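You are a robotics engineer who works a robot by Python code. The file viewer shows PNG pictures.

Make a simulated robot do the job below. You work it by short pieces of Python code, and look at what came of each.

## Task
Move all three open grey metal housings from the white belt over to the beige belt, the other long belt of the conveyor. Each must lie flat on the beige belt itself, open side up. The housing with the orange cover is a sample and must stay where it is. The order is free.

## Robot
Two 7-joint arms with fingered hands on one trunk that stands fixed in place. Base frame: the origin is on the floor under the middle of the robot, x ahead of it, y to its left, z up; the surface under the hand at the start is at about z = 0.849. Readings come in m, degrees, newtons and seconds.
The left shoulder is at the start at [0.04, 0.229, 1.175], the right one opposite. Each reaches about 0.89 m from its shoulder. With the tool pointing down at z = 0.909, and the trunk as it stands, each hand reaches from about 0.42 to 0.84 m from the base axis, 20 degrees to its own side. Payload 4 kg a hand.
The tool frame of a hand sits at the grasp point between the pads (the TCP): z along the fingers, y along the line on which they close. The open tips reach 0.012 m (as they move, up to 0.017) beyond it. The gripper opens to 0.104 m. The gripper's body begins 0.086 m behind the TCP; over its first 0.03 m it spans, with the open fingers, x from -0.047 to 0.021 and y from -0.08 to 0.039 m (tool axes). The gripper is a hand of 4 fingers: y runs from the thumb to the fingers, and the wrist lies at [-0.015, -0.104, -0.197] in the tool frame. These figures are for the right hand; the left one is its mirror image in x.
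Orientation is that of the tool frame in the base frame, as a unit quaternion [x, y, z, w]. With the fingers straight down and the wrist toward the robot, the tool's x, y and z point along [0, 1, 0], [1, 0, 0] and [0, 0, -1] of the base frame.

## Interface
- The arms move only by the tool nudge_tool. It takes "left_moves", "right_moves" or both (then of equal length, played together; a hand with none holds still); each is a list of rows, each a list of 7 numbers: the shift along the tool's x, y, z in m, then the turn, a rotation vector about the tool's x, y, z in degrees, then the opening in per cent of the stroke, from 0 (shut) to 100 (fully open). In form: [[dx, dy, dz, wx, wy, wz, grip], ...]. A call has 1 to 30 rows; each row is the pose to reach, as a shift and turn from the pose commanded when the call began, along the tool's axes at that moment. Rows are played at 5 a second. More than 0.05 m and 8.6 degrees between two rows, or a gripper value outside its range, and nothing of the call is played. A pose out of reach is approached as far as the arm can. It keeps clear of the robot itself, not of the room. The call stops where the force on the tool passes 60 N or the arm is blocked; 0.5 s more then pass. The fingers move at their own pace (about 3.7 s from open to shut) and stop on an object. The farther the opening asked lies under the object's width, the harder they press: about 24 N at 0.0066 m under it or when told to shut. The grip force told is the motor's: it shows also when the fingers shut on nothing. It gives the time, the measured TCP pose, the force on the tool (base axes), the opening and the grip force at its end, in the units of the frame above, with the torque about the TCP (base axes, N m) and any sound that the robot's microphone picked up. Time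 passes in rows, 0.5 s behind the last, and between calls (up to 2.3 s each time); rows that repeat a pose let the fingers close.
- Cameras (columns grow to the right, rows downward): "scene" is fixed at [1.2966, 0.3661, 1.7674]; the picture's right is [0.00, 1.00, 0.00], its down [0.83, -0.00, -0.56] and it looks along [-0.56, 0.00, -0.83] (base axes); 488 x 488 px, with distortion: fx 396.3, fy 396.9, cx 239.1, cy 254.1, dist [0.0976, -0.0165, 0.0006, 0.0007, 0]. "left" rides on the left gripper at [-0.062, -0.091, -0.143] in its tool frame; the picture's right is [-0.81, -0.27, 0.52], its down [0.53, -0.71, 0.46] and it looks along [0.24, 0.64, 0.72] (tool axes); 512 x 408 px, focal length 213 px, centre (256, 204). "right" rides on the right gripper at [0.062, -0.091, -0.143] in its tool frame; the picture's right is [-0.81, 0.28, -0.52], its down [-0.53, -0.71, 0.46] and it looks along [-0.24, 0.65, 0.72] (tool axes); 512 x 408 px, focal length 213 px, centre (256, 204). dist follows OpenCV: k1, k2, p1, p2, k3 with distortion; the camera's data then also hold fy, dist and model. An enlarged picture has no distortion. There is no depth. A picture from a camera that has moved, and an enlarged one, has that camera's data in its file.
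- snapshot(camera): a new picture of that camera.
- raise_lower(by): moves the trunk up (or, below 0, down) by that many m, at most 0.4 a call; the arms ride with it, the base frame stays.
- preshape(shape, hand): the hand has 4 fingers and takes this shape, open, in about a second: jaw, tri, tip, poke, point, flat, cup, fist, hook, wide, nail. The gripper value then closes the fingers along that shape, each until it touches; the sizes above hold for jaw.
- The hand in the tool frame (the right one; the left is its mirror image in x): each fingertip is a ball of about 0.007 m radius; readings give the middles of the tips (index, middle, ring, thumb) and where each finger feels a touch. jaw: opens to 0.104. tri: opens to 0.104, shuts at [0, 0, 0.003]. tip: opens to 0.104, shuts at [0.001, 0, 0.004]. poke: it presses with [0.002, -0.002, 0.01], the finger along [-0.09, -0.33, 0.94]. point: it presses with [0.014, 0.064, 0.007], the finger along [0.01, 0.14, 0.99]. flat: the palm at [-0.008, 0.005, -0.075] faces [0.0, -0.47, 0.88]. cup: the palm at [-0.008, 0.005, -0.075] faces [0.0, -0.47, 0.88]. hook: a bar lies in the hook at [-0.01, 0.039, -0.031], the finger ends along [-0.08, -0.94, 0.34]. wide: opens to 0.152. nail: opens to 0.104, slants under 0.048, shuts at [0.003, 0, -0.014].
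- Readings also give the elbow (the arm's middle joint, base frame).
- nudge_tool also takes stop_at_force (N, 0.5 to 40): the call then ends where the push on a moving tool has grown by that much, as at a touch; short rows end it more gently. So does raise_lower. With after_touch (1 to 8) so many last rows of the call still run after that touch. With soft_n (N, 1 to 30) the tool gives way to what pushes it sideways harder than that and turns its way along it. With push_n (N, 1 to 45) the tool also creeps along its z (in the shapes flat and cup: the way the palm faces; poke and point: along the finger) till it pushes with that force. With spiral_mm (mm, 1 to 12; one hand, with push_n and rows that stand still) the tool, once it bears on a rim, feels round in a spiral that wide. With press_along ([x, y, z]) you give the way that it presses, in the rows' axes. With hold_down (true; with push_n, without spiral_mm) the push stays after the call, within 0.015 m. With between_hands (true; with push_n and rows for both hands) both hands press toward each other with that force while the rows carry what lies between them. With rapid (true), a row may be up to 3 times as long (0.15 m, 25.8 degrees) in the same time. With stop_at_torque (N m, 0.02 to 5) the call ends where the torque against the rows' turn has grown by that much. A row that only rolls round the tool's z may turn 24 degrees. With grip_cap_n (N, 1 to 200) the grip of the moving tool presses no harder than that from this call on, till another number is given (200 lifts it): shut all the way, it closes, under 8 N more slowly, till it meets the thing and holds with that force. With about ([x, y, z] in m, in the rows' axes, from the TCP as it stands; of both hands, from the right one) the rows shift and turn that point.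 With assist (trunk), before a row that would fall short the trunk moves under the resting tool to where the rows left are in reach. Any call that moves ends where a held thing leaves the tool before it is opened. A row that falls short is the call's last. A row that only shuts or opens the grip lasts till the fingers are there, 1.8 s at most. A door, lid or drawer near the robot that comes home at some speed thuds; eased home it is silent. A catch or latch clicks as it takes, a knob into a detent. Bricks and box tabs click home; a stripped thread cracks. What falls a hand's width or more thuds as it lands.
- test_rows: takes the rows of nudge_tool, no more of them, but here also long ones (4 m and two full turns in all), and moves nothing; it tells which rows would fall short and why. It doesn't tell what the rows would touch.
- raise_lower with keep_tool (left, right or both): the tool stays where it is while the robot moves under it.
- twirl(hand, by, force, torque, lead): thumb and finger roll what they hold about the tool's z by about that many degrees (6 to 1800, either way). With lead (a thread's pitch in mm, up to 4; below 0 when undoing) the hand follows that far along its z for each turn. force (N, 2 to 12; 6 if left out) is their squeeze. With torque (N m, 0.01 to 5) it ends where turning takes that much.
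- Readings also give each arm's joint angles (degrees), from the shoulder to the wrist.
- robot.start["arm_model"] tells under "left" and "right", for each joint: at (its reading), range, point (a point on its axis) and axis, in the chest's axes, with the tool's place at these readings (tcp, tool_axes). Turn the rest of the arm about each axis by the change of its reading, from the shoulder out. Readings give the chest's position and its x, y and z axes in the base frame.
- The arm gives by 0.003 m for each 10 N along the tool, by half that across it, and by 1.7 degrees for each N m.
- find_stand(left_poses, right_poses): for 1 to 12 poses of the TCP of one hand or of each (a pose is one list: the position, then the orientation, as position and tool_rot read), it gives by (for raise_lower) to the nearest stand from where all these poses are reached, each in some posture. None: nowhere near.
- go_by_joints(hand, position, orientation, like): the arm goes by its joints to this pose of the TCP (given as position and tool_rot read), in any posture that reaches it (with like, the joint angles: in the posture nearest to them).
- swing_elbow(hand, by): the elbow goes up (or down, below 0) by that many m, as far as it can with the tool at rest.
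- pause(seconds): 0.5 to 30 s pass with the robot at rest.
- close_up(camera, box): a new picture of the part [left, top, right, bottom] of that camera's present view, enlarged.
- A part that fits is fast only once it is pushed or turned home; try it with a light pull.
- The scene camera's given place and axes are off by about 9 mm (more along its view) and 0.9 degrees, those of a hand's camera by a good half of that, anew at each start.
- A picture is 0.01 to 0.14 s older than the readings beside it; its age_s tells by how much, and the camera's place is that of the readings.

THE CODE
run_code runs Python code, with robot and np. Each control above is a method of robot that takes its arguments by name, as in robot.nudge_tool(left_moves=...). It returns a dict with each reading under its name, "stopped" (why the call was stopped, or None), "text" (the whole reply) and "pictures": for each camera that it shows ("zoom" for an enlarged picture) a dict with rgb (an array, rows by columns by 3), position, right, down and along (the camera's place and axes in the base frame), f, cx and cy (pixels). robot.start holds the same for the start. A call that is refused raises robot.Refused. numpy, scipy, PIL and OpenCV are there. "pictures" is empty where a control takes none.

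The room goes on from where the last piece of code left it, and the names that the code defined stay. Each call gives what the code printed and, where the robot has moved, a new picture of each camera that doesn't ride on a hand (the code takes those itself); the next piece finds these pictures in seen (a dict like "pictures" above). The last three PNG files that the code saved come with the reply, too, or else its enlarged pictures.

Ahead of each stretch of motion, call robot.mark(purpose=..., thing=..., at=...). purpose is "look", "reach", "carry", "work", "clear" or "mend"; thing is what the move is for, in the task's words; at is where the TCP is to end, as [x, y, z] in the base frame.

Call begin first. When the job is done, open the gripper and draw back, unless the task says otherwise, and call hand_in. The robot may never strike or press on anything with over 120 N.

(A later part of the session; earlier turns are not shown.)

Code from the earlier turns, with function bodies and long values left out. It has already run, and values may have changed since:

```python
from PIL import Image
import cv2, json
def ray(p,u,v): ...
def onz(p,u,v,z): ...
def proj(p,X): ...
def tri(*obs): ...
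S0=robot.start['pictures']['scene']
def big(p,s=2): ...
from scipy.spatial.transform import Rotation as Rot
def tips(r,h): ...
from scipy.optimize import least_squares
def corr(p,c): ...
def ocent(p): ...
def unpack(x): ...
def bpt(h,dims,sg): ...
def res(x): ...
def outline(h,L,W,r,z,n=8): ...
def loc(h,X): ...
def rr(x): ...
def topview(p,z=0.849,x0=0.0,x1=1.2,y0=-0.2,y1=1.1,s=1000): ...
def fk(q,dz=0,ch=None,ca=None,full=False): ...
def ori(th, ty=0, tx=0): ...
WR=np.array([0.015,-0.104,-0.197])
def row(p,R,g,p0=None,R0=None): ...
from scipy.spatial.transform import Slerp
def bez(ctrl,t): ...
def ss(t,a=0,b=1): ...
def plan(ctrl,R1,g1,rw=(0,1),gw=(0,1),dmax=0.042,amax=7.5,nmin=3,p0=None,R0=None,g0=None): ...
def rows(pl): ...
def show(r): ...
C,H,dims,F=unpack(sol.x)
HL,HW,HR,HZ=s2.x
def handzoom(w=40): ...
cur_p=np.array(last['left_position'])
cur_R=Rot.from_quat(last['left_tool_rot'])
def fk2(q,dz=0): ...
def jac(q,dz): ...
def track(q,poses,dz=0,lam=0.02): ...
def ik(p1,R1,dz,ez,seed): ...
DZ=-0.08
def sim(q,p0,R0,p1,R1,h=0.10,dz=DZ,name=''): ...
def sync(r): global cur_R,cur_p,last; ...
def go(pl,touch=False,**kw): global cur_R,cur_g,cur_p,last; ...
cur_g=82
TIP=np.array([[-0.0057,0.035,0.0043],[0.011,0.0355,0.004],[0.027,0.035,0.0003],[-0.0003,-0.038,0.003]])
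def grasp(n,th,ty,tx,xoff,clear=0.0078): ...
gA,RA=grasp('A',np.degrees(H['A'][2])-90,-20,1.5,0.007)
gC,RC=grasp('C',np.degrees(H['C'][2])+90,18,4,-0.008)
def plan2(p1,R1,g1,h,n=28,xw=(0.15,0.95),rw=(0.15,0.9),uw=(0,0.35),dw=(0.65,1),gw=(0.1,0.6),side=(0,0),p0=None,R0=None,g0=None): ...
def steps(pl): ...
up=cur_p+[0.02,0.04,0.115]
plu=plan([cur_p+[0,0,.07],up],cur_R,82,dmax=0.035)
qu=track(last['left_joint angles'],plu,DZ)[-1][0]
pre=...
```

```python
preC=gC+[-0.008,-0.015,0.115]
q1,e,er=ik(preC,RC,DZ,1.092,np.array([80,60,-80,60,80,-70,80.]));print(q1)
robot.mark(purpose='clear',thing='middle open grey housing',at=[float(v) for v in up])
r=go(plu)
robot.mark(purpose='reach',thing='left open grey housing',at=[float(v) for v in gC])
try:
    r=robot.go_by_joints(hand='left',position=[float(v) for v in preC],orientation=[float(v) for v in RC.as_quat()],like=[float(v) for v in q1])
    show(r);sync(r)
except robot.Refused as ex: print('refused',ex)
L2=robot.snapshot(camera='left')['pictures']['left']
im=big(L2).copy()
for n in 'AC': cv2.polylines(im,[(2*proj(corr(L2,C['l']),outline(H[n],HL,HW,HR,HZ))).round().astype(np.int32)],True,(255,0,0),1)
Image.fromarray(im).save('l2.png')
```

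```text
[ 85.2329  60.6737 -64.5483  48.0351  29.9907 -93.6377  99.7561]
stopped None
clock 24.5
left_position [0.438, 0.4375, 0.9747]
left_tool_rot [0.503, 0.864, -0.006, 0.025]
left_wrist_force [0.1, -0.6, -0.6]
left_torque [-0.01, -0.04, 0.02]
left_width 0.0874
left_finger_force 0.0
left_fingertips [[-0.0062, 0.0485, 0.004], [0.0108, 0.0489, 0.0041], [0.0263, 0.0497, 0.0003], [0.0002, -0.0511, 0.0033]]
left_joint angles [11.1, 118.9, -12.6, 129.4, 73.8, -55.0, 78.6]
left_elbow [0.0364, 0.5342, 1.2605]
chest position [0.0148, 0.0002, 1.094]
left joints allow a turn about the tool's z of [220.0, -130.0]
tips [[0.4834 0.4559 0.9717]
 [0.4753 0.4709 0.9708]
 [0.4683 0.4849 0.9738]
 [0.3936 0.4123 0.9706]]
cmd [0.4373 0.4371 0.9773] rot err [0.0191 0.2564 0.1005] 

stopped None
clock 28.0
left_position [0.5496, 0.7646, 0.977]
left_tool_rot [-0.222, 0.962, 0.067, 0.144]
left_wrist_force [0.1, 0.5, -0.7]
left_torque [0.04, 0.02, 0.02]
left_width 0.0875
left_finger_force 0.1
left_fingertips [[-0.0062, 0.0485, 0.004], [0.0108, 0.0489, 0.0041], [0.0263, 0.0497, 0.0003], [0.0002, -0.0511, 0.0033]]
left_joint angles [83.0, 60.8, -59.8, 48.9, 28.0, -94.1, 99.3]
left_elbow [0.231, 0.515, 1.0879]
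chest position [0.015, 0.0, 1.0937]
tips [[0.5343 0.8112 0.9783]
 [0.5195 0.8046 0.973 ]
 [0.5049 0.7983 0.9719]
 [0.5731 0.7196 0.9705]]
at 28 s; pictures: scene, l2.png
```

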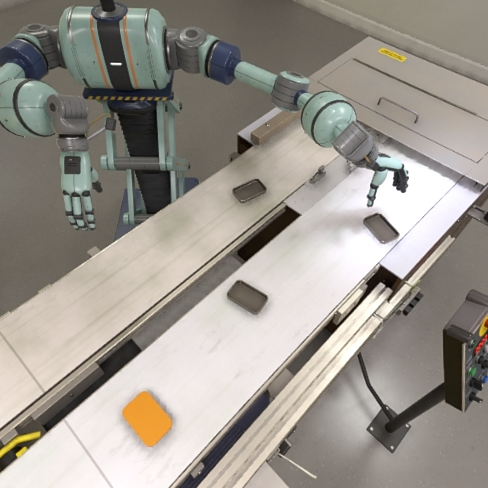

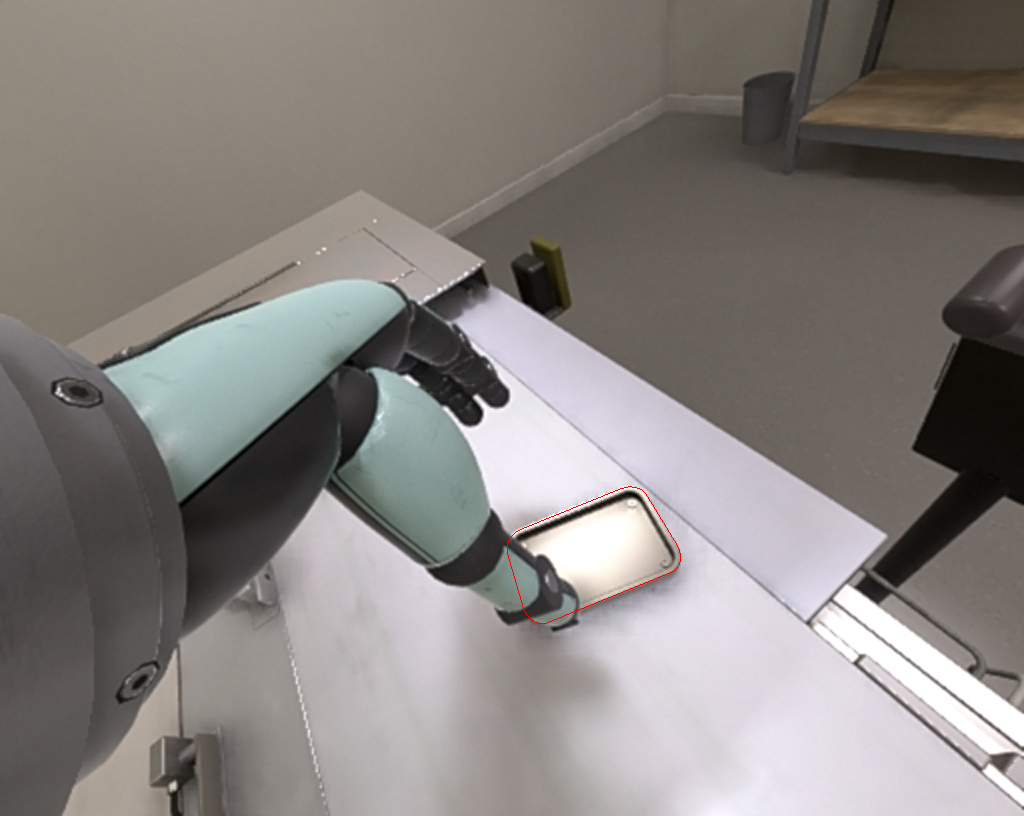

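```python
thC=np.degrees(H['C'][2])+90
for ty,tx,xo in ((18,4,-.008),(17,4,-.008),(16,3.5,-.008),(15,3,-.009)):
    p,R=grasp('C',thC,ty,tx,xo)
    pl=plan([p+[0,0,.05],p],R,82,dmax=0.03)
    print(ty,round(np.linalg.norm(p+R.apply(WR)-[.04,.229,1.094]),4),(p+R.apply(TIP))[:,2]-.849,robot.test_rows(left_moves=rows(pl))['text'][:120],track(last['left_joint angles'],pl,DZ)[-1])
    for th2 in (45,60):
        R2=ori(th2,ty,tx);hov=np.array([.51,.305,p[2]+.012])
        pl2=plan([p+[0,0,.07],p+[0,0,.09],hov+[0,0,.08],hov+[0,0,.05],hov],R2,45,rw=(.15,.8),dmax=0.06,amax=12,p0=p,R0=R,g0=45)
        al=pl[1::2]+[(p,R,45)]+pl2+[(hov-[0,0,.014],R2,45)]
        o=track(last['left_joint angles'],al,DZ)
        print('     ',th2,len(al),robot.test_rows(left_moves=rows(al))['text'][:120].split('\n')[0],o[-1][0].round(),min(a[1][2] for a in o).round(3))
```

```text
18 0.6527 [0.0141 0.0093 0.0078 0.0086] every row is in reach
left fingertips at the last pose, as now bent (base frame): [[0.545, 0.824, 0.866], [0.53, 0.817,  (array([ 72.3549,  56.9671, -60.7224,  39.4211,  29.7064, -81.1453, 104.6778]), array([0.2447, 0.5032, 1.0455]), np.float64(9.332986354338785e-05))
      45 27 every row is in reach [ 59.  67. -66. 131.  35. -90. 110.] 1.026
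      60 27 every row is in reach [  61.   60.  -67.  130.   33. -105.  122.] 1.012
17 0.6557 [0.0135 0.009  0.0078 0.0081] every row is in reach
left fingertips at the last pose, as now bent (base frame): [[0.544, 0.824, 0.865], [0.53, 0.817,  (array([ 73.1853,  55.931 , -60.877 ,  37.261 ,  29.5271, -81.147 , 103.3092]), array([0.2501, 0.4994, 1.047 ]), np.float64(0.00011621323906775814))
      45 27 every row is in reach [ 60.  67. -66. 131.  35. -91. 109.] 1.025
      60 27 every row is in reach [  61.   60.  -67.  129.   34. -106.  121.] 1.011
16 0.659 [0.013  0.0087 0.0078 0.0083] every row is in reach
left fingertips at the last pose, as now bent (base frame): [[0.544, 0.824, 0.864], [0.53, 0.817,  (array([ 74.1806,  54.834 , -60.8329,  34.6865,  29.6391, -80.9745, 101.63  ]), array([0.2559, 0.4952, 1.0492]), np.float64(0.00016100250444484032))
      45 27 every row is in reach [ 60.  66. -66. 130.  36. -92. 108.] 1.024
      60 27 every row is in reach [  62.   59.  -67.  128.   35. -107.  121.] 1.011
15 0.6613 [0.0124 0.0084 0.0078 0.0084] every row is in reach
left fingertips at the last pose, as now bent (base frame): [[0.543, 0.824, 0.864], [0.529, 0.816, (array([ 75.0448,  53.9423, -60.7941,  32.5091,  29.8204, -80.9503, 100.0882]), array([0.2605, 0.4918, 1.0515]), np.float64(3.013747611164844e-05))
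      45 27 every row is in reach [ 60.  66. -65. 130.  37. -93. 108.] 1.024
      60 27 every row is in reach [  62.   59.  -66.  128.   36. -107.  120.] 1.011
at 28 s; pictures: scene
```

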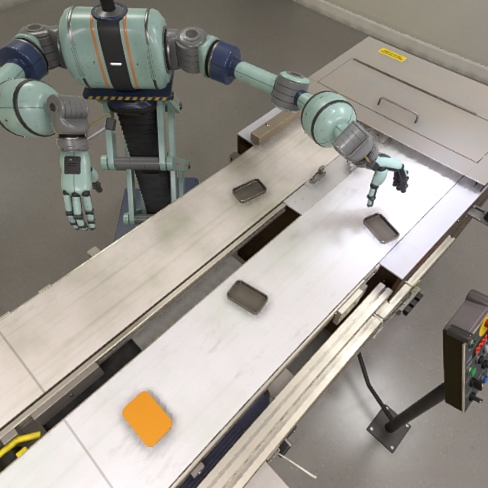

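```python
gC,RC=grasp('C',thC,15.5,3,-0.009,clear=0.0082)
robot.mark(purpose='reach',thing='left open grey housing',at=[float(v) for v in gC])
r=go(plan([gC+[0,0,.06],gC+[0,0,.018]],RC,77,dmax=0.028,rw=(0,.8),gw=(0,.5)))
for X in tips(r,'left'): print(loc(H['C'],X))
sync(r)
T=np.array([loc(H['C'],X) for X in tips(r,'left')])
if np.abs(T[:,1]).min()>0.041:
    r=go(plan([gC],RC,77,dmax=0.006),touch=True,stop_at_force=3)
    for X in tips(r,'left'): print(loc(H['C'],X))
za,zb=handzoom()
```

```text
stopped None
clock 30.3
left_position [0.5589, 0.7781, 0.8807]
left_tool_rot [-0.223, 0.965, 0.058, 0.122]
left_wrist_force [0.0, 1.0, 0.2]
left_torque [0.0, -0.01, -0.02]
left_width 0.0815
left_finger_force 0.0
left_fingertips [[-0.0059, 0.0469, 0.0036], [0.011, 0.0464, 0.0042], [0.0273, 0.0475, 0.0003], [0.0002, -0.0478, 0.0031]]
left_joint angles [75.8, 54.9, -58.4, 35.0, 28.0, -83.0, 99.5]
left_elbow [0.2565, 0.4953, 1.056]
chest position [0.015, 0.0001, 1.0937]
left joints allow a turn about the tool's z of [90.0, 0.0]
tips [[0.5439 0.8231 0.8815]
 [0.5296 0.8157 0.8764]
 [0.5141 0.8092 0.876 ]
 [0.5806 0.7358 0.8749]]
cmd [0.558  0.7776 0.8809] rot err [-0.2718  0.3092  0.1455] 

[-0.0013  0.047 ]
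[-0.0174  0.0468]
[-0.0342  0.048 ]
[-0.0074 -0.0475]
stopped stopped in row 5 (left hand): the force on the tool changed by as much as was asked; the commanded pose now lies on the row's line, as far along as the tool got
clock 32.1
left_position [0.5587, 0.7769, 0.8652]
left_tool_rot [-0.223, 0.965, 0.056, 0.126]
left_wrist_force [0.3, -0.1, 0.3]
left_torque [-0.02, -0.02, 0.01]
left_width 0.0808
left_finger_force 0.1
left_fingertips [[-0.0059, 0.0469, 0.0036], [0.011, 0.0464, 0.0042], [0.0273, 0.0475, 0.0003], [0.0002, -0.0478, 0.0031]]
left_joint angles [73.6, 54.8, -57.8, 34.9, 28.3, -81.4, 100.8]
left_elbow [0.2568, 0.4948, 1.0489]
chest position [0.015, 0.0, 1.0937]
left_touch [None, None, None, [0.0047, -0.0534, 0.0103]]
left joints allow a turn about the tool's z of [90.0, 0.0]
stopped in row 5 (left hand) the force on the tool changed by as much as was asked; the commanded pose now lies on the row's line, as far along as the tool got
tips [[0.5438 0.8219 0.8658]
 [0.5294 0.8145 0.8606]
 [0.5139 0.8081 0.8601]
 [0.5805 0.7346 0.8597]]
cmd [0.558  0.7776 0.8629] rot err [ 0.0521 -0.0819  0.091 ] 

[-0.002  0.046]
[-0.0181  0.0458]
[-0.0348  0.047 ]
[-0.0081 -0.0485]
at 32 s; pictures: scene, hz.png
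```

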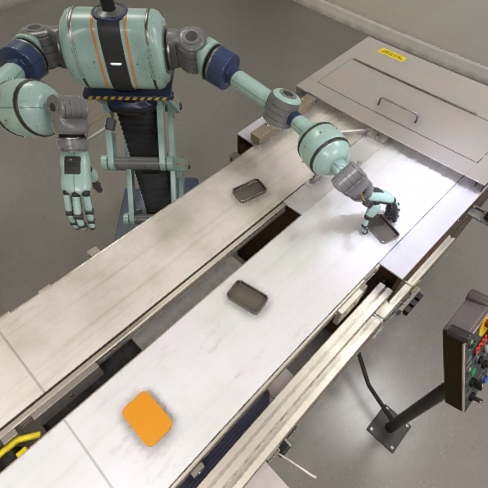

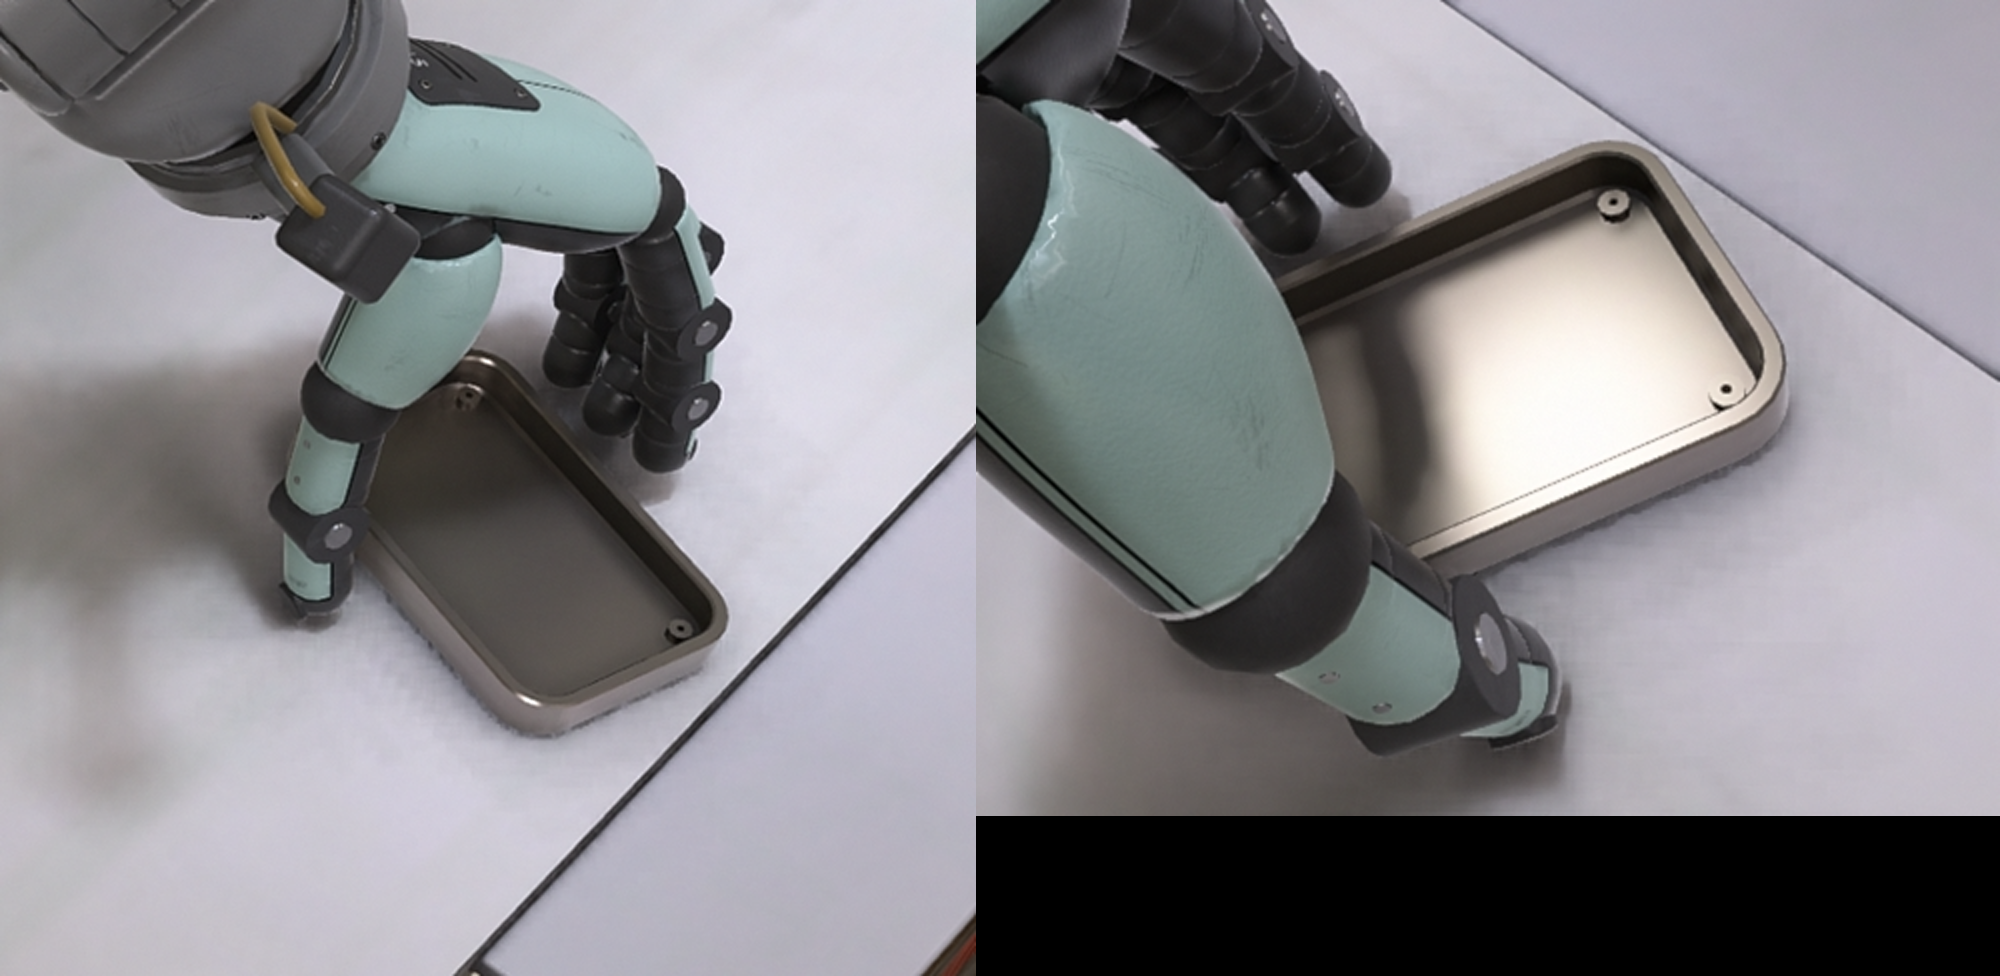

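```python
r=go([(cur_p.copy(),cur_R,45)],grip_cap_n=16)
Rm=Rot.from_quat(r['left_tool_rot'])
print([None if t is None else (np.array(r['left_position'])+Rm.apply(t)).round(4) for t in r['left_touch']])
za,zb=handzoom()
```

```text
stopped None
clock 33.6
left_position [0.5586, 0.7771, 0.8656]
left_tool_rot [-0.223, 0.965, 0.058, 0.126]
left_wrist_force [0.3, 0.1, 2.3]
left_torque [0.07, 0.0, 0.02]
left_width 0.056
left_finger_force 16.4
left_fingertips [[-0.0063, 0.0349, 0.0037], [0.0111, 0.0345, 0.0038], [0.0276, 0.0358, -0.0001], [-0.0009, -0.037, 0.0033]]
left_joint angles [73.6, 54.8, -57.9, 34.9, 28.2, -81.4, 100.8]
left_elbow [0.2568, 0.4948, 1.0489]
chest position [0.0149, 0.0, 1.0937]
left_mean force [0.16, 0.05, 1.19]
left_touch [[-0.0055, 0.0308, 0.0055], [0.0107, 0.0302, 0.0037], [0.0284, 0.0299, 0.0008], [-0.0012, -0.0323, 0.0034]]
right_mean force [0.08, -0.11, 0.02]
left joints allow a turn about the tool's z of [90.0, 0.0]
tips [[0.5493 0.8115 0.8657]
 [0.5344 0.804  0.8609]
 [0.5187 0.7976 0.8603]
 [0.5766 0.745  0.8606]]
cmd [0.5587 0.7769 0.8652] rot err [-0.2211 -0.0511  0.0289] 

[array([0.5509, 0.8078, 0.8635]), array([0.5367, 0.8003, 0.8608]), array([0.5208, 0.7922, 0.8589]), array([0.5748, 0.7493, 0.8609])]
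at 34 s; pictures: scene, hz.png
```

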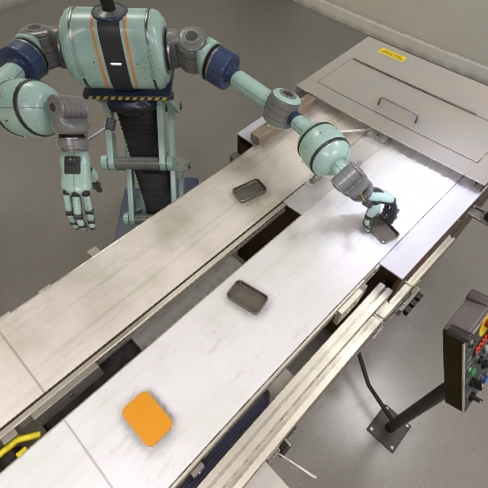

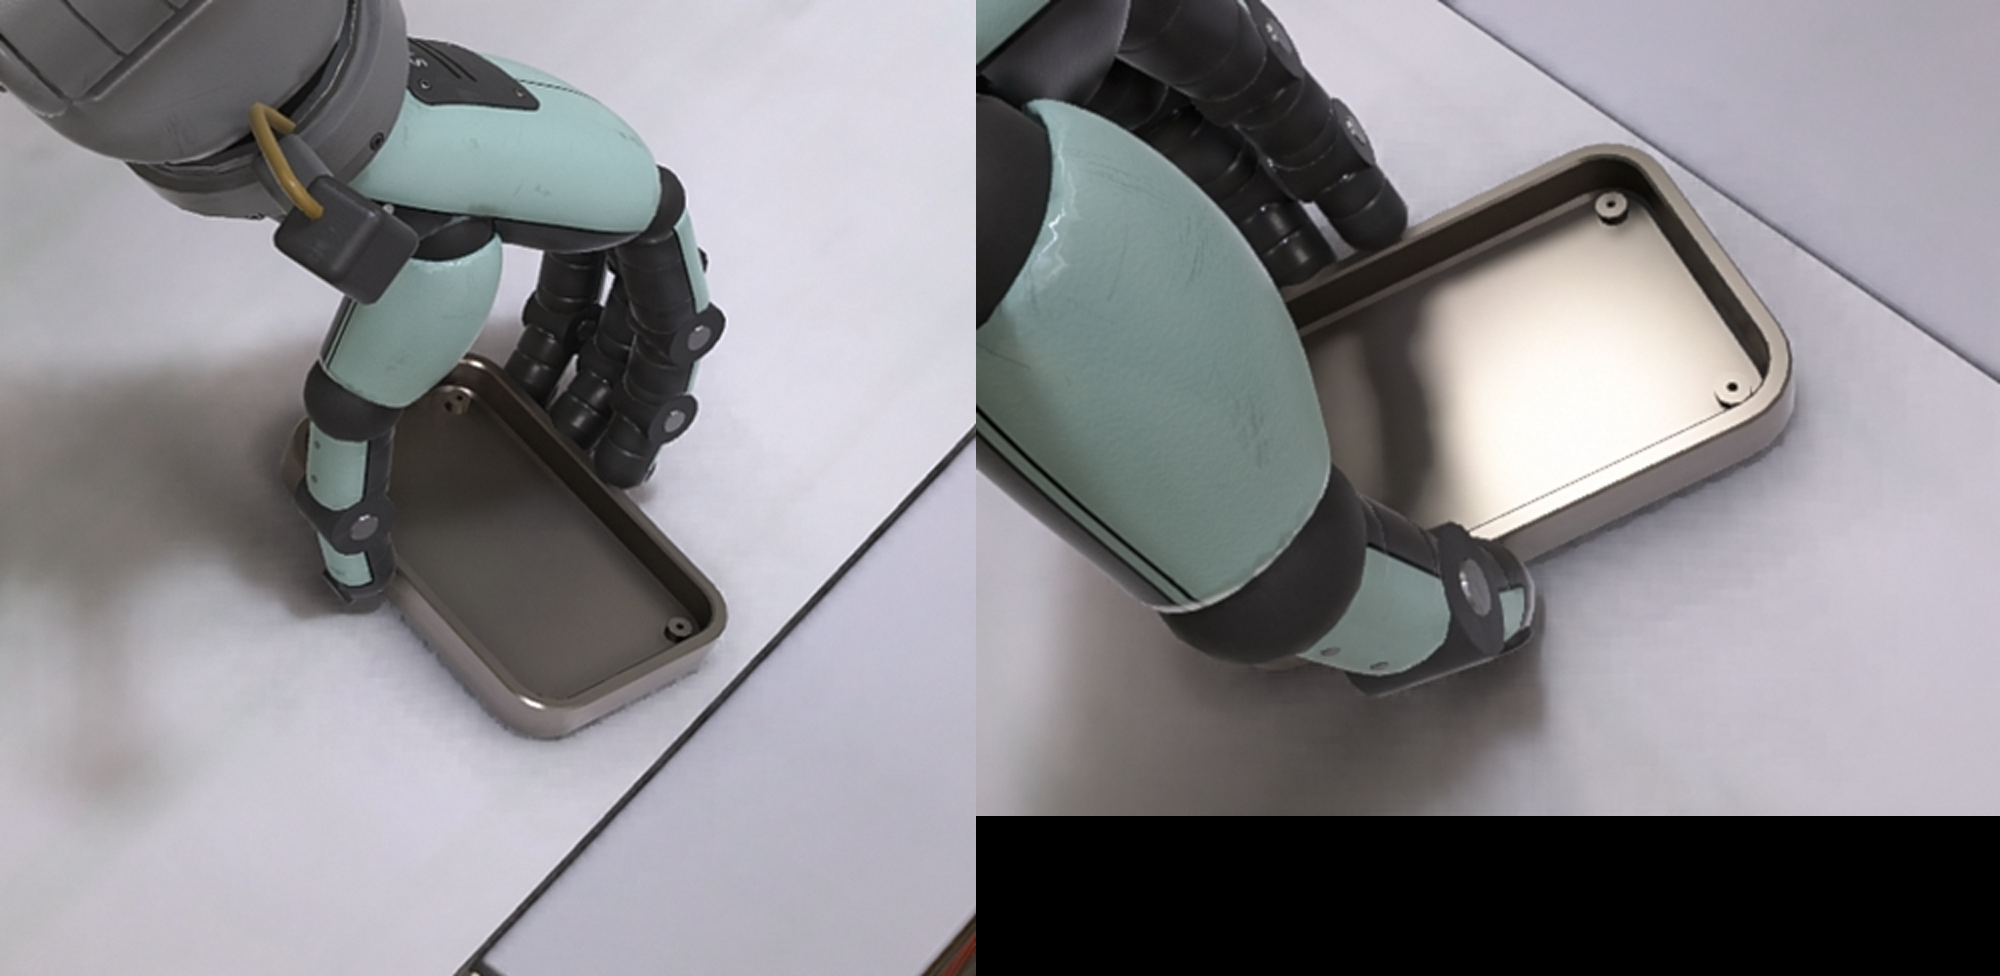

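```python
RCp=Rot.from_euler('z',45-thC,degrees=True)*cur_R
pC=np.r_[np.array([0.518,0.300])+0.009*ori(45).apply([1,0,0])[:2],0.8645]
robot.mark(purpose='carry',thing='left open grey housing',at=[float(v) for v in pC])
zb0=zb
r=go(plan([cur_p+[0,0,.012],cur_p+[-.002,-.004,.025]],cur_R,45,dmax=0.009))
za,zb=handzoom()
```

```text
stopped None
clock 34.8
left_position [0.5558, 0.7727, 0.889]
left_tool_rot [-0.224, 0.965, 0.056, 0.125]
left_wrist_force [-0.2, 0.1, -1.3]
left_torque [-0.01, -0.01, 0.02]
left_width 0.052
left_finger_force 15.8
left_fingertips [[-0.0047, 0.0314, 0.0044], [0.0111, 0.0374, 0.0053], [0.0269, 0.037, 0.0], [-0.0005, -0.0355, 0.0035]]
left_joint angles [74.6, 57.0, -57.2, 40.2, 28.1, -85.7, 100.6]
left_elbow [0.2448, 0.5043, 1.055]
chest position [0.0151, 0.0001, 1.0937]
left_touch [[-0.0071, 0.0319, 0.0106], [0.0109, 0.0325, 0.0041], [0.0265, 0.0303, -0.0001], [-0.0007, -0.0304, 0.0035]]
left joints allow a turn about the tool's z of [90.0, 0.0]
tips [[0.5468 0.8034 0.8877]
 [0.5306 0.8023 0.8829]
 [0.5159 0.7945 0.8838]
 [0.5728 0.7418 0.8839]]
cmd [0.5567 0.7729 0.8902] rot err [-0.04    0.117  -0.1042]
at 35 s; pictures: scene, hz.png
```

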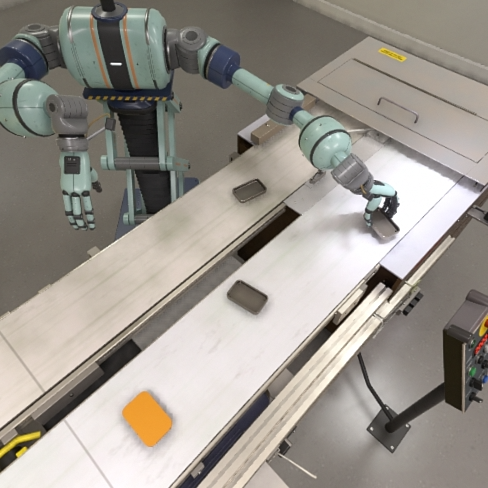

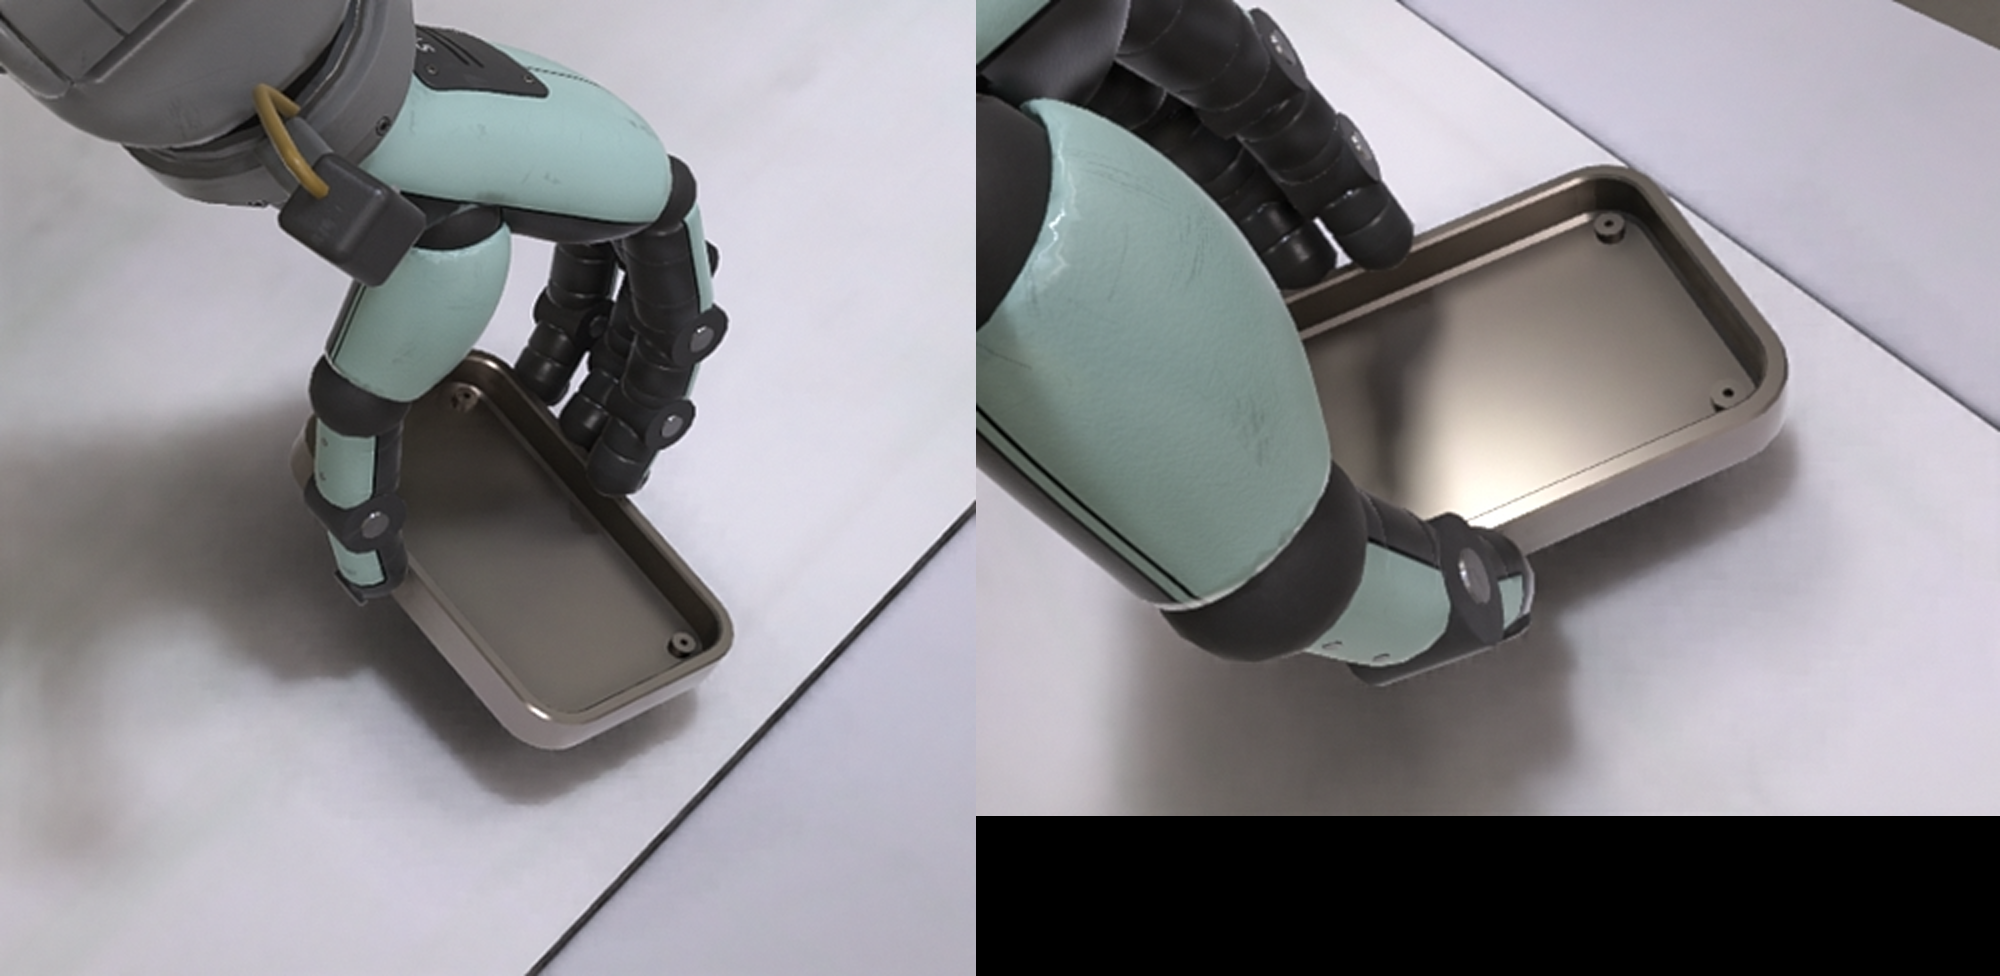

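```python
def fit6(obs,x0):
    def f(x):
        R=Rot.from_euler('ZYX',x[3:],degrees=True);o=[]
        for k,p,sg,uv in obs:
            X=x[:3]+R.apply([sg[0]*dims[0],sg[1]*dims[1],0]);o+=list(2*proj(corr(p,C[k]),X)[0]-uv)
        return o
    s=least_squares(f,x0,x_scale=[.001]*3+[1]*3);return s.x,s.fun
x6,fn=fit6([('s',za,(-1,1),(461,395)),('s',za,(1,1),(683,642)),('l',zb,(1,1),(633,222)),('l',zb,(1,-1),(753,392))],[.563,.777,.878,26,0,0])
print(x6,fn)
R6=Rot.from_euler('ZYX',x6[3:],degrees=True);Rm=Rot.from_quat(last['left_tool_rot'])
print('tips rel. rim top',R6.inv().apply(tips(last,'left')-x6[:3])-[0,0,HZ-dims[2]])
print('touch rel. rim top',R6.inv().apply(np.array(last['left_position'])+Rm.apply(np.array(last['left_touch']))-x6[:3])-[0,0,HZ-dims[2]])
uv=proj(corr(S0,C['s']),tips(last,'left')[1])[0].round().astype(int)
a=robot.close_up(camera='scene',box=[int(uv[0]-25),int(uv[1]-20),int(uv[0]+15),int(uv[1]+20)])['pictures']['zoom']
b=robot.close_up(camera='left',box=[175,165,375,325])['pictures']['zoom']
im=np.zeros((976,976+1024,3),np.uint8);im[:,:976]=big(a);im[:816,976:]=big(b)
Image.fromarray((255*(im/255.)**.7).astype(np.uint8)).save('hz2.png')
```

```text
[ 0.563   0.7766  0.8765 30.1312  5.2605 -2.5238] [ 1.6976  1.0573 -0.1302 -2.0791 -0.9584  1.5085  1.2207 -0.0402]
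tips rel. rim top [[-0.0015  0.0308  0.0051]
 [-0.0156  0.0382 -0.0006]
 [-0.0322  0.0388 -0.0012]
 [-0.0096 -0.0354 -0.0023]]
touch rel. rim top [[ 0.003   0.0315  0.0003]
 [-0.0161  0.0332  0.0001]
 [-0.0323  0.0321 -0.0017]
 [-0.0091 -0.0303 -0.0017]]
at 35 s; pictures: hz2.png
```

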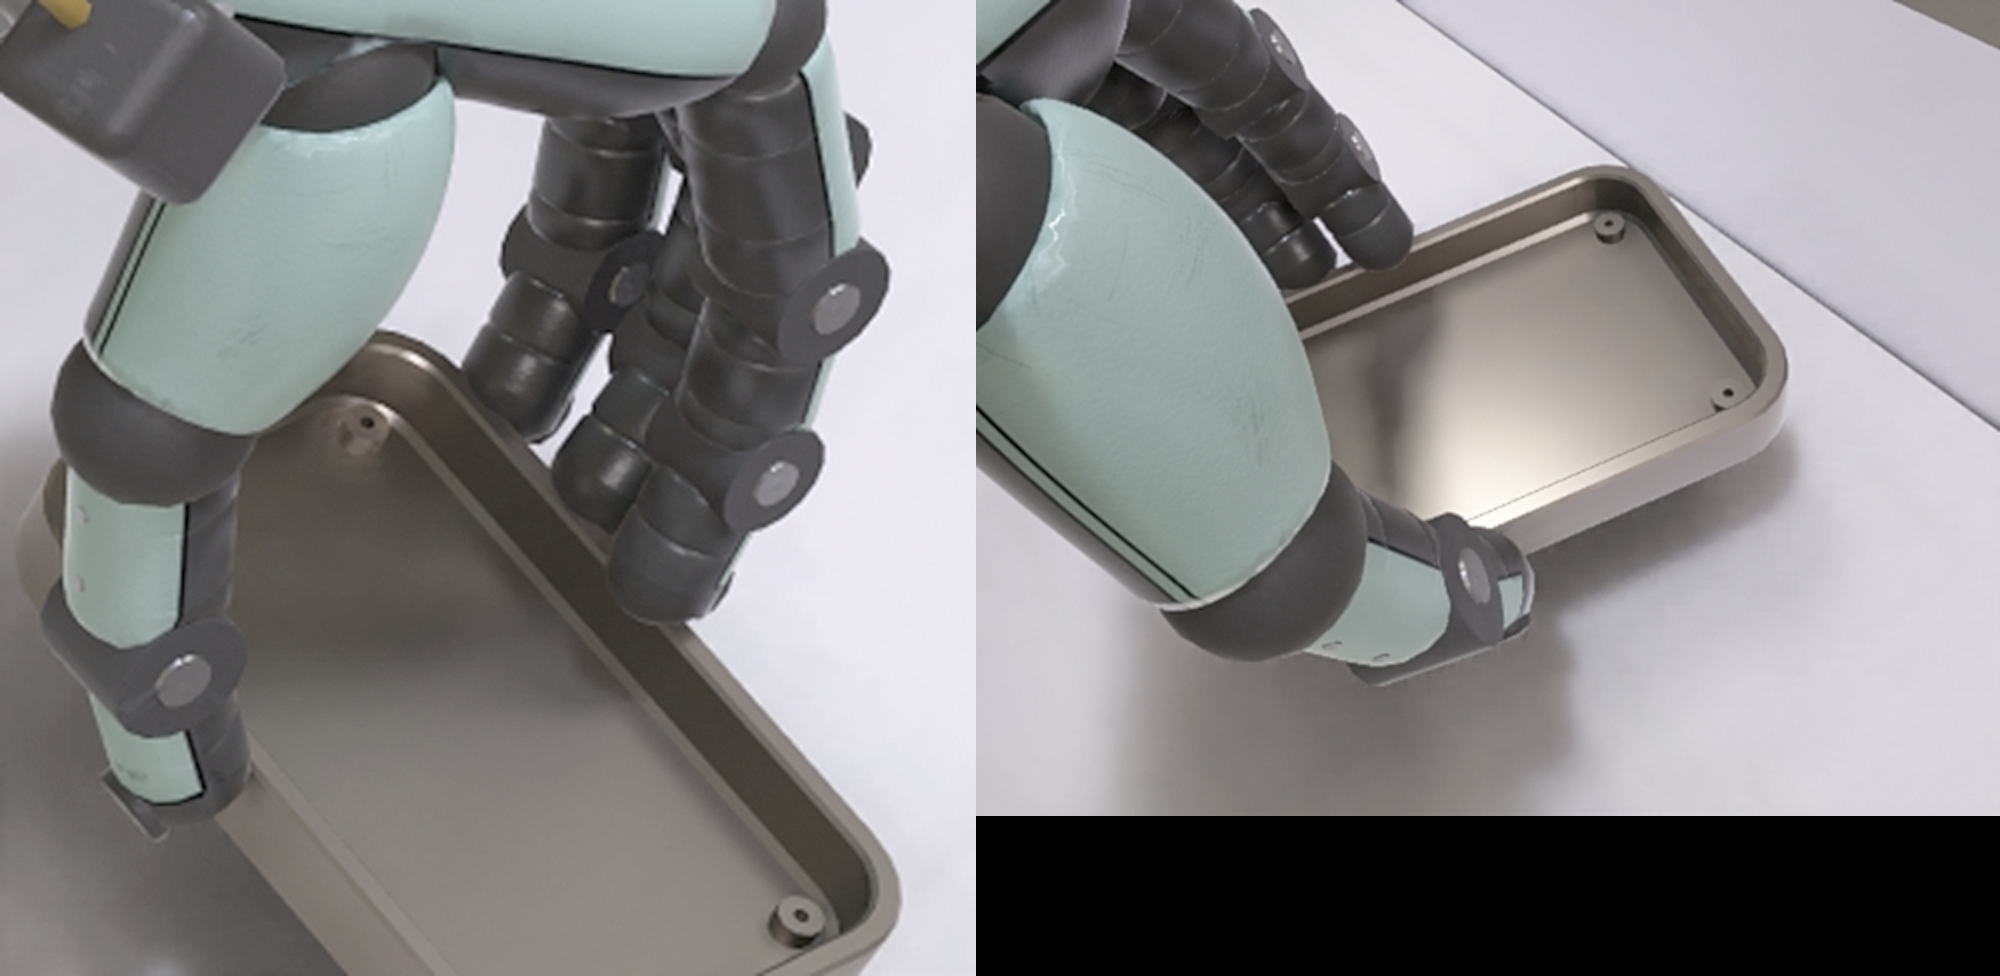

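```python
R_hold=cur_R
def yawed(th): return Rot.from_euler('z',th-thC,degrees=True)*R_hold
mid=np.array([0.540,0.605,0.897])
pl=plan([mid],yawed(92),45,dmax=0.024)
hov=pC+[0,0,.018]
pl2=plan([mid+[0,-.03,.02],hov+[0,.04,.045],hov],yawed(42),45,p0=mid,R0=yawed(92),g0=45,dmax=0.03,rw=(0,.95))
print(len(pl),len(pl2),robot.test_rows(left_moves=rows(pl+pl2))['text'])
zb1=b
r=go(pl)
za,zb=handzoom()
```

```text
Traceback (most recent call last):
  File "code33", line 8, in <module>
    print(len(pl),len(pl2),robot.test_rows(left_moves=rows(pl+pl2))['text'])
                           ~~~~~~~~~~~~~~~^^^^^^^^^^^^^^^^^^^^^^^^^
Refused: the rows must be a list of 1 to 30 entries
at 35 s; pictures: none, as the robot has not moved
```

```python
t=robot.test_rows(left_moves=rows(pl[1::2]+pl2))['text'];print(len(pl),len(pl2),t)
assert t.startswith('every')
r=go(pl)
za,zb=handzoom()
```

```text
11 20 every row is in reach
left fingertips at the last pose, as now bent (base frame): [[0.539, 0.322, 0.88], [0.534, 0.337, 0.875], [0.522, 0.349, 0.875], [0.488, 0.281, 0.876]]
stopped None
clock 37.5
left_position [0.5397, 0.6039, 0.8961]
left_tool_rot [-0.013, 0.99, 0.027, 0.136]
left_wrist_force [0.4, 0.7, -1.0]
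left_torque [-0.02, 0.04, 0.04]
left_width 0.0524
left_finger_force 15.5
left_fingertips [[-0.0054, 0.0306, 0.0032], [0.0117, 0.0372, 0.0042], [0.0269, 0.037, 0.0], [0.0009, -0.035, 0.0026]]
left_joint angles [61.0, 73.9, -55.9, 94.1, 39.7, -94.7, 110.1]
left_elbow [0.1547, 0.5541, 1.0495]
chest position [0.0152, -0.0013, 1.0939]
left_touch [[-0.0057, 0.0317, 0.0111], [0.0113, 0.0321, 0.0042], [0.0264, 0.0315, -0.0004], [0.0011, -0.0305, 0.0036]]
left joints allow a turn about the tool's z of [80.0, -100.0]
tips [[0.5447 0.6347 0.896 ]
 [0.5283 0.6411 0.8908]
 [0.5126 0.6403 0.8907]
 [0.5407 0.5691 0.8916]]
cmd [0.54  0.605 0.897] rot err [ 0.1067 -0.1147 -0.0309]
at 37 s; pictures: scene, hz.png
```

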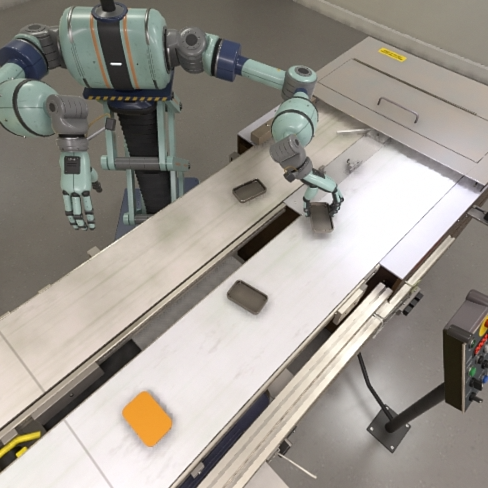

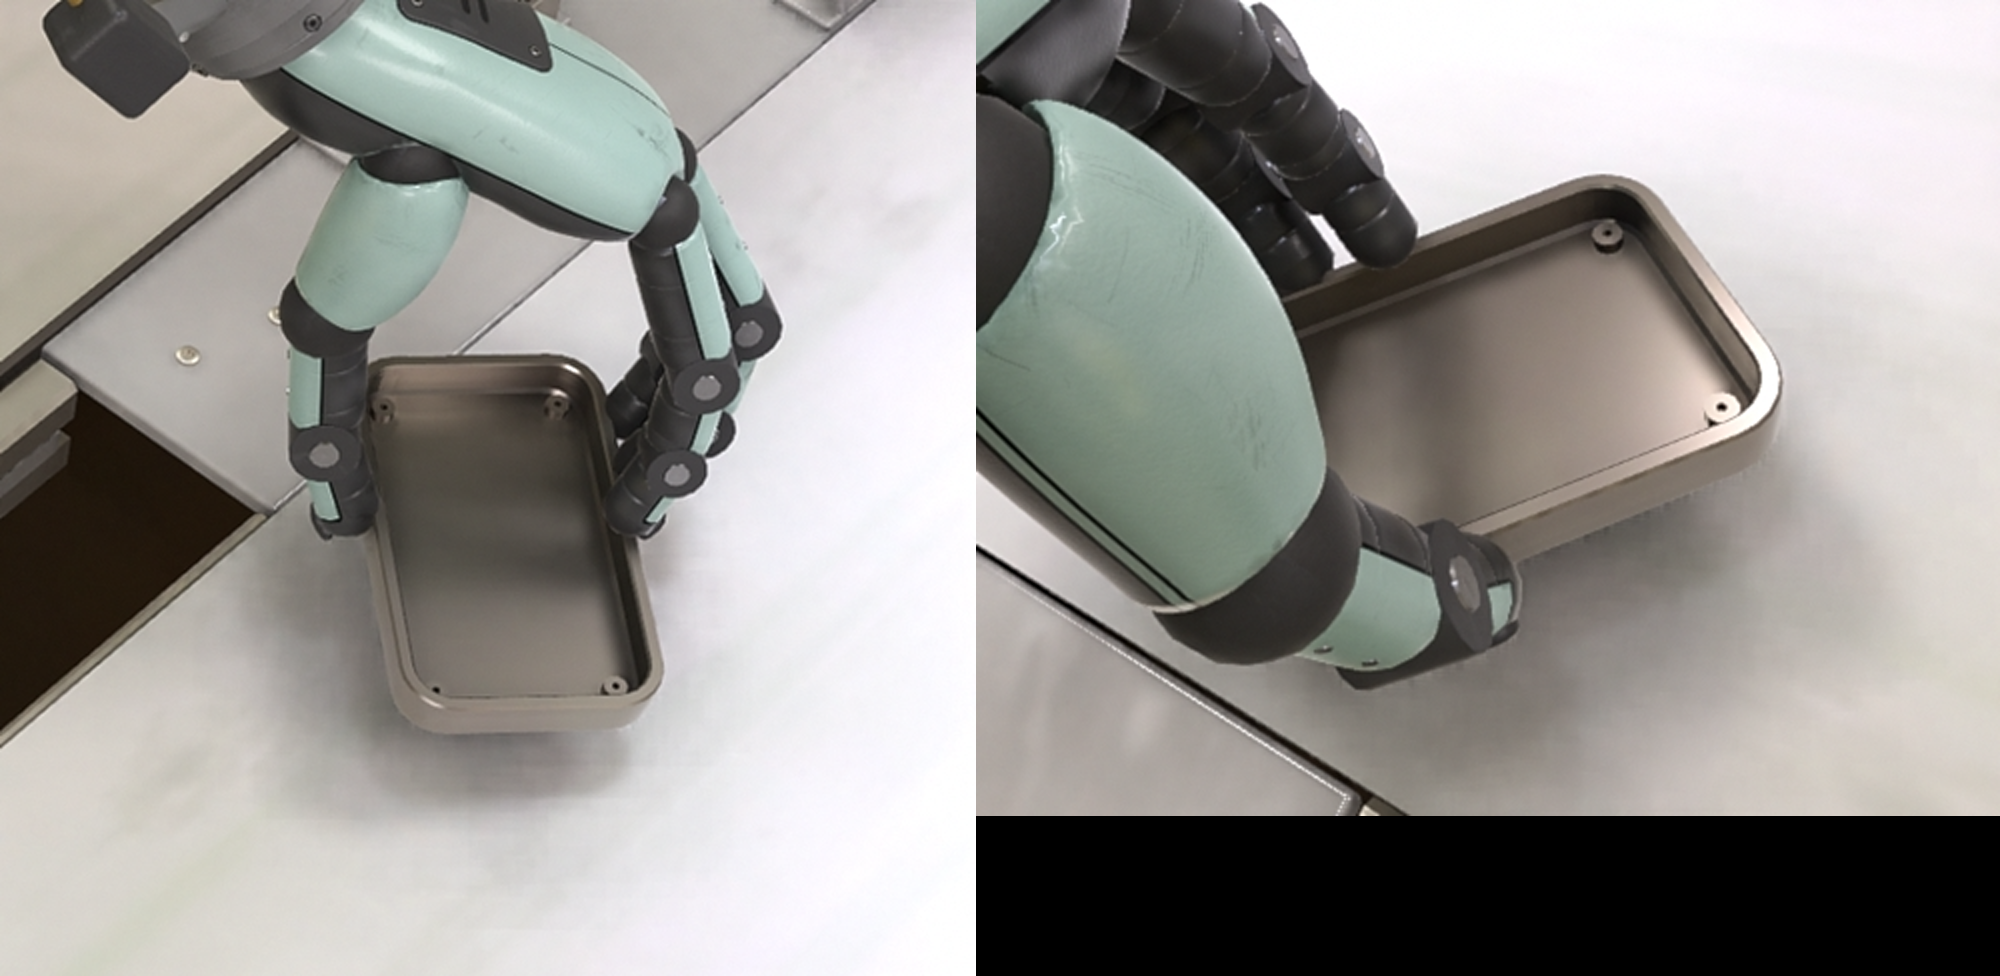

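```python
x6,fn=fit6([('s',za,(-1,1),(557,403)),('s',za,(1,1),(615,686)),('s',za,(-1,-1),(384,407)),('s',za,(1,-1),(436,689)),('l',zb,(1,1),(631,233)),('l',zb,(1,-1),(746,407))],[.548,.604,.884,5,0,0])
print(x6,fn)
R6=Rot.from_euler('ZYX',x6[3:],degrees=True);Rm=Rot.from_quat(last['left_tool_rot'])
print('tips rel. rim top',R6.inv().apply(tips(last,'left')-x6[:3])-[0,0,HZ-dims[2]])
print('touch rel. rim top',R6.inv().apply(np.array(last['left_position'])+Rm.apply(np.array(last['left_touch']))-x6[:3])-[0,0,HZ-dims[2]])
b=robot.close_up(camera='left',box=[175,165,375,325])['pictures']['zoom']
g=lambda p:cv2.cvtColor(big(p),cv2.COLOR_RGB2GRAY)
Image.fromarray(np.hstack([np.dstack([g(zb1),g(zb),g(zb)]),np.dstack([g(zb),g(b),g(b)])])).save('d.png')
```

```text
[ 0.547   0.6059  0.8839  3.8046  6.3464 -3.3212] [ 0.503   0.3043  1.5453 -2.1547  0.0169 -0.0745  1.5425 -0.4333  0.9456  1.7095  1.1251  0.7737]
tips rel. rim top [[-0.0017  0.0282  0.0063]
 [-0.017   0.036  -0.0002]
 [-0.0326  0.0364 -0.002 ]
 [-0.0096 -0.0366 -0.0027]]
touch rel. rim top [[ 0.0016  0.03   -0.0007]
 [-0.0167  0.0309 -0.0006]
 [-0.0325  0.0309 -0.0021]
 [-0.0092 -0.032  -0.0032]]
Traceback (most recent call last):
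  File "code35", line 9, in <module>
    Image.fromarray(np.hstack([np.dstack([g(zb1),g(zb),g(zb)]),np.dstack([g(zb),g(b),g(b)])])).save('d.png')
                                            ^^^
NameError: name 'zb1' is not defined
at 37 s; pictures: 152_zoom.png
```

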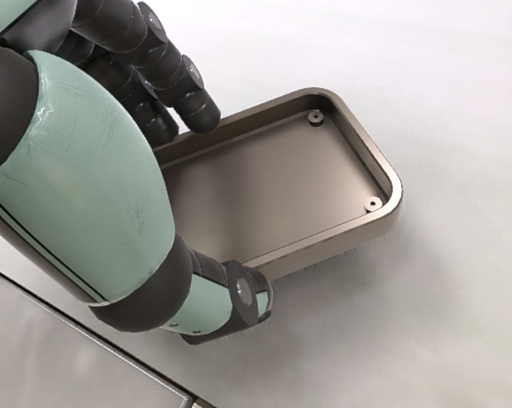

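```python
sync(last)
Rh=Rot.from_euler('z',-45,degrees=True);D=Rh*R6.inv()
RCp=D*cur_R;pC=np.array([0.518,0.298,dims[2]])+D.apply(cur_p-x6[:3])
hov=pC+[0,0,0.011]
pl=plan([cur_p+[0,-.06,.008],hov+[0,.04,.035],hov],RCp,45,dmax=0.032,rw=(0.25,.95))
print(len(pl),pC,robot.test_rows(left_moves=rows(pl+[(pC-[0,0,.003],RCp,45)]))['text'])
o=track(last['left_joint angles'],pl,DZ);print(o[-1],min(a[1][2] for a in o),min(a[0][5] for a in o))
robot.mark(purpose='carry',thing='left open grey housing',at=[float(v) for v in pC])
r=go(pl)
za,zb=handzoom()
```

```text
18 [0.5103 0.3027 0.8668] every row is in reach
left fingertips at the last pose, as now bent (base frame): [[0.538, 0.319, 0.864], [0.532, 0.336, 0.857], [0.521, 0.346, 0.856], [0.486, 0.279, 0.855]]
(array([ 55.8039,  69.49  , -60.9804, 133.9984,  32.1638, -86.7974, 109.78  ]), array([0.1687, 0.5422, 1.0253]), np.float64(1.3345601833134091e-05)) 1.0253465868456133 -104.48420064885599
stopped None
clock 41.4
left_position [0.5122, 0.303, 0.8757]
left_tool_rot [0.398, 0.896, -0.022, 0.196]
left_wrist_force [-0.1, -0.7, -0.1]
left_torque [0.0, 0.01, 0.02]
left_width 0.0523
left_finger_force 15.8
left_fingertips [[-0.0064, 0.0314, 0.0042], [0.012, 0.0365, 0.004], [0.0269, 0.037, 0.0], [-0.0009, -0.0347, 0.0028]]
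left_joint angles [55.3, 69.4, -61.1, 134.0, 30.8, -86.4, 110.0]
left_elbow [0.1686, 0.5419, 1.0209]
chest position [0.0153, -0.0014, 1.0937]
left_touch [[-0.0054, 0.0329, 0.0116], [0.0105, 0.0315, 0.0034], [0.027, 0.031, -0.0002], [-0.0009, -0.0301, 0.0027]]
left joints allow a turn about the tool's z of [60.0, -70.0]
tips [[0.5401 0.3191 0.8778]
 [0.5326 0.3356 0.8718]
 [0.5226 0.3472 0.8701]
 [0.4886 0.2781 0.8694]]
cmd [0.5103 0.3027 0.8778] rot err [-0.2859  0.1568  0.1432]
at 41 s; pictures: scene, hz.png
```

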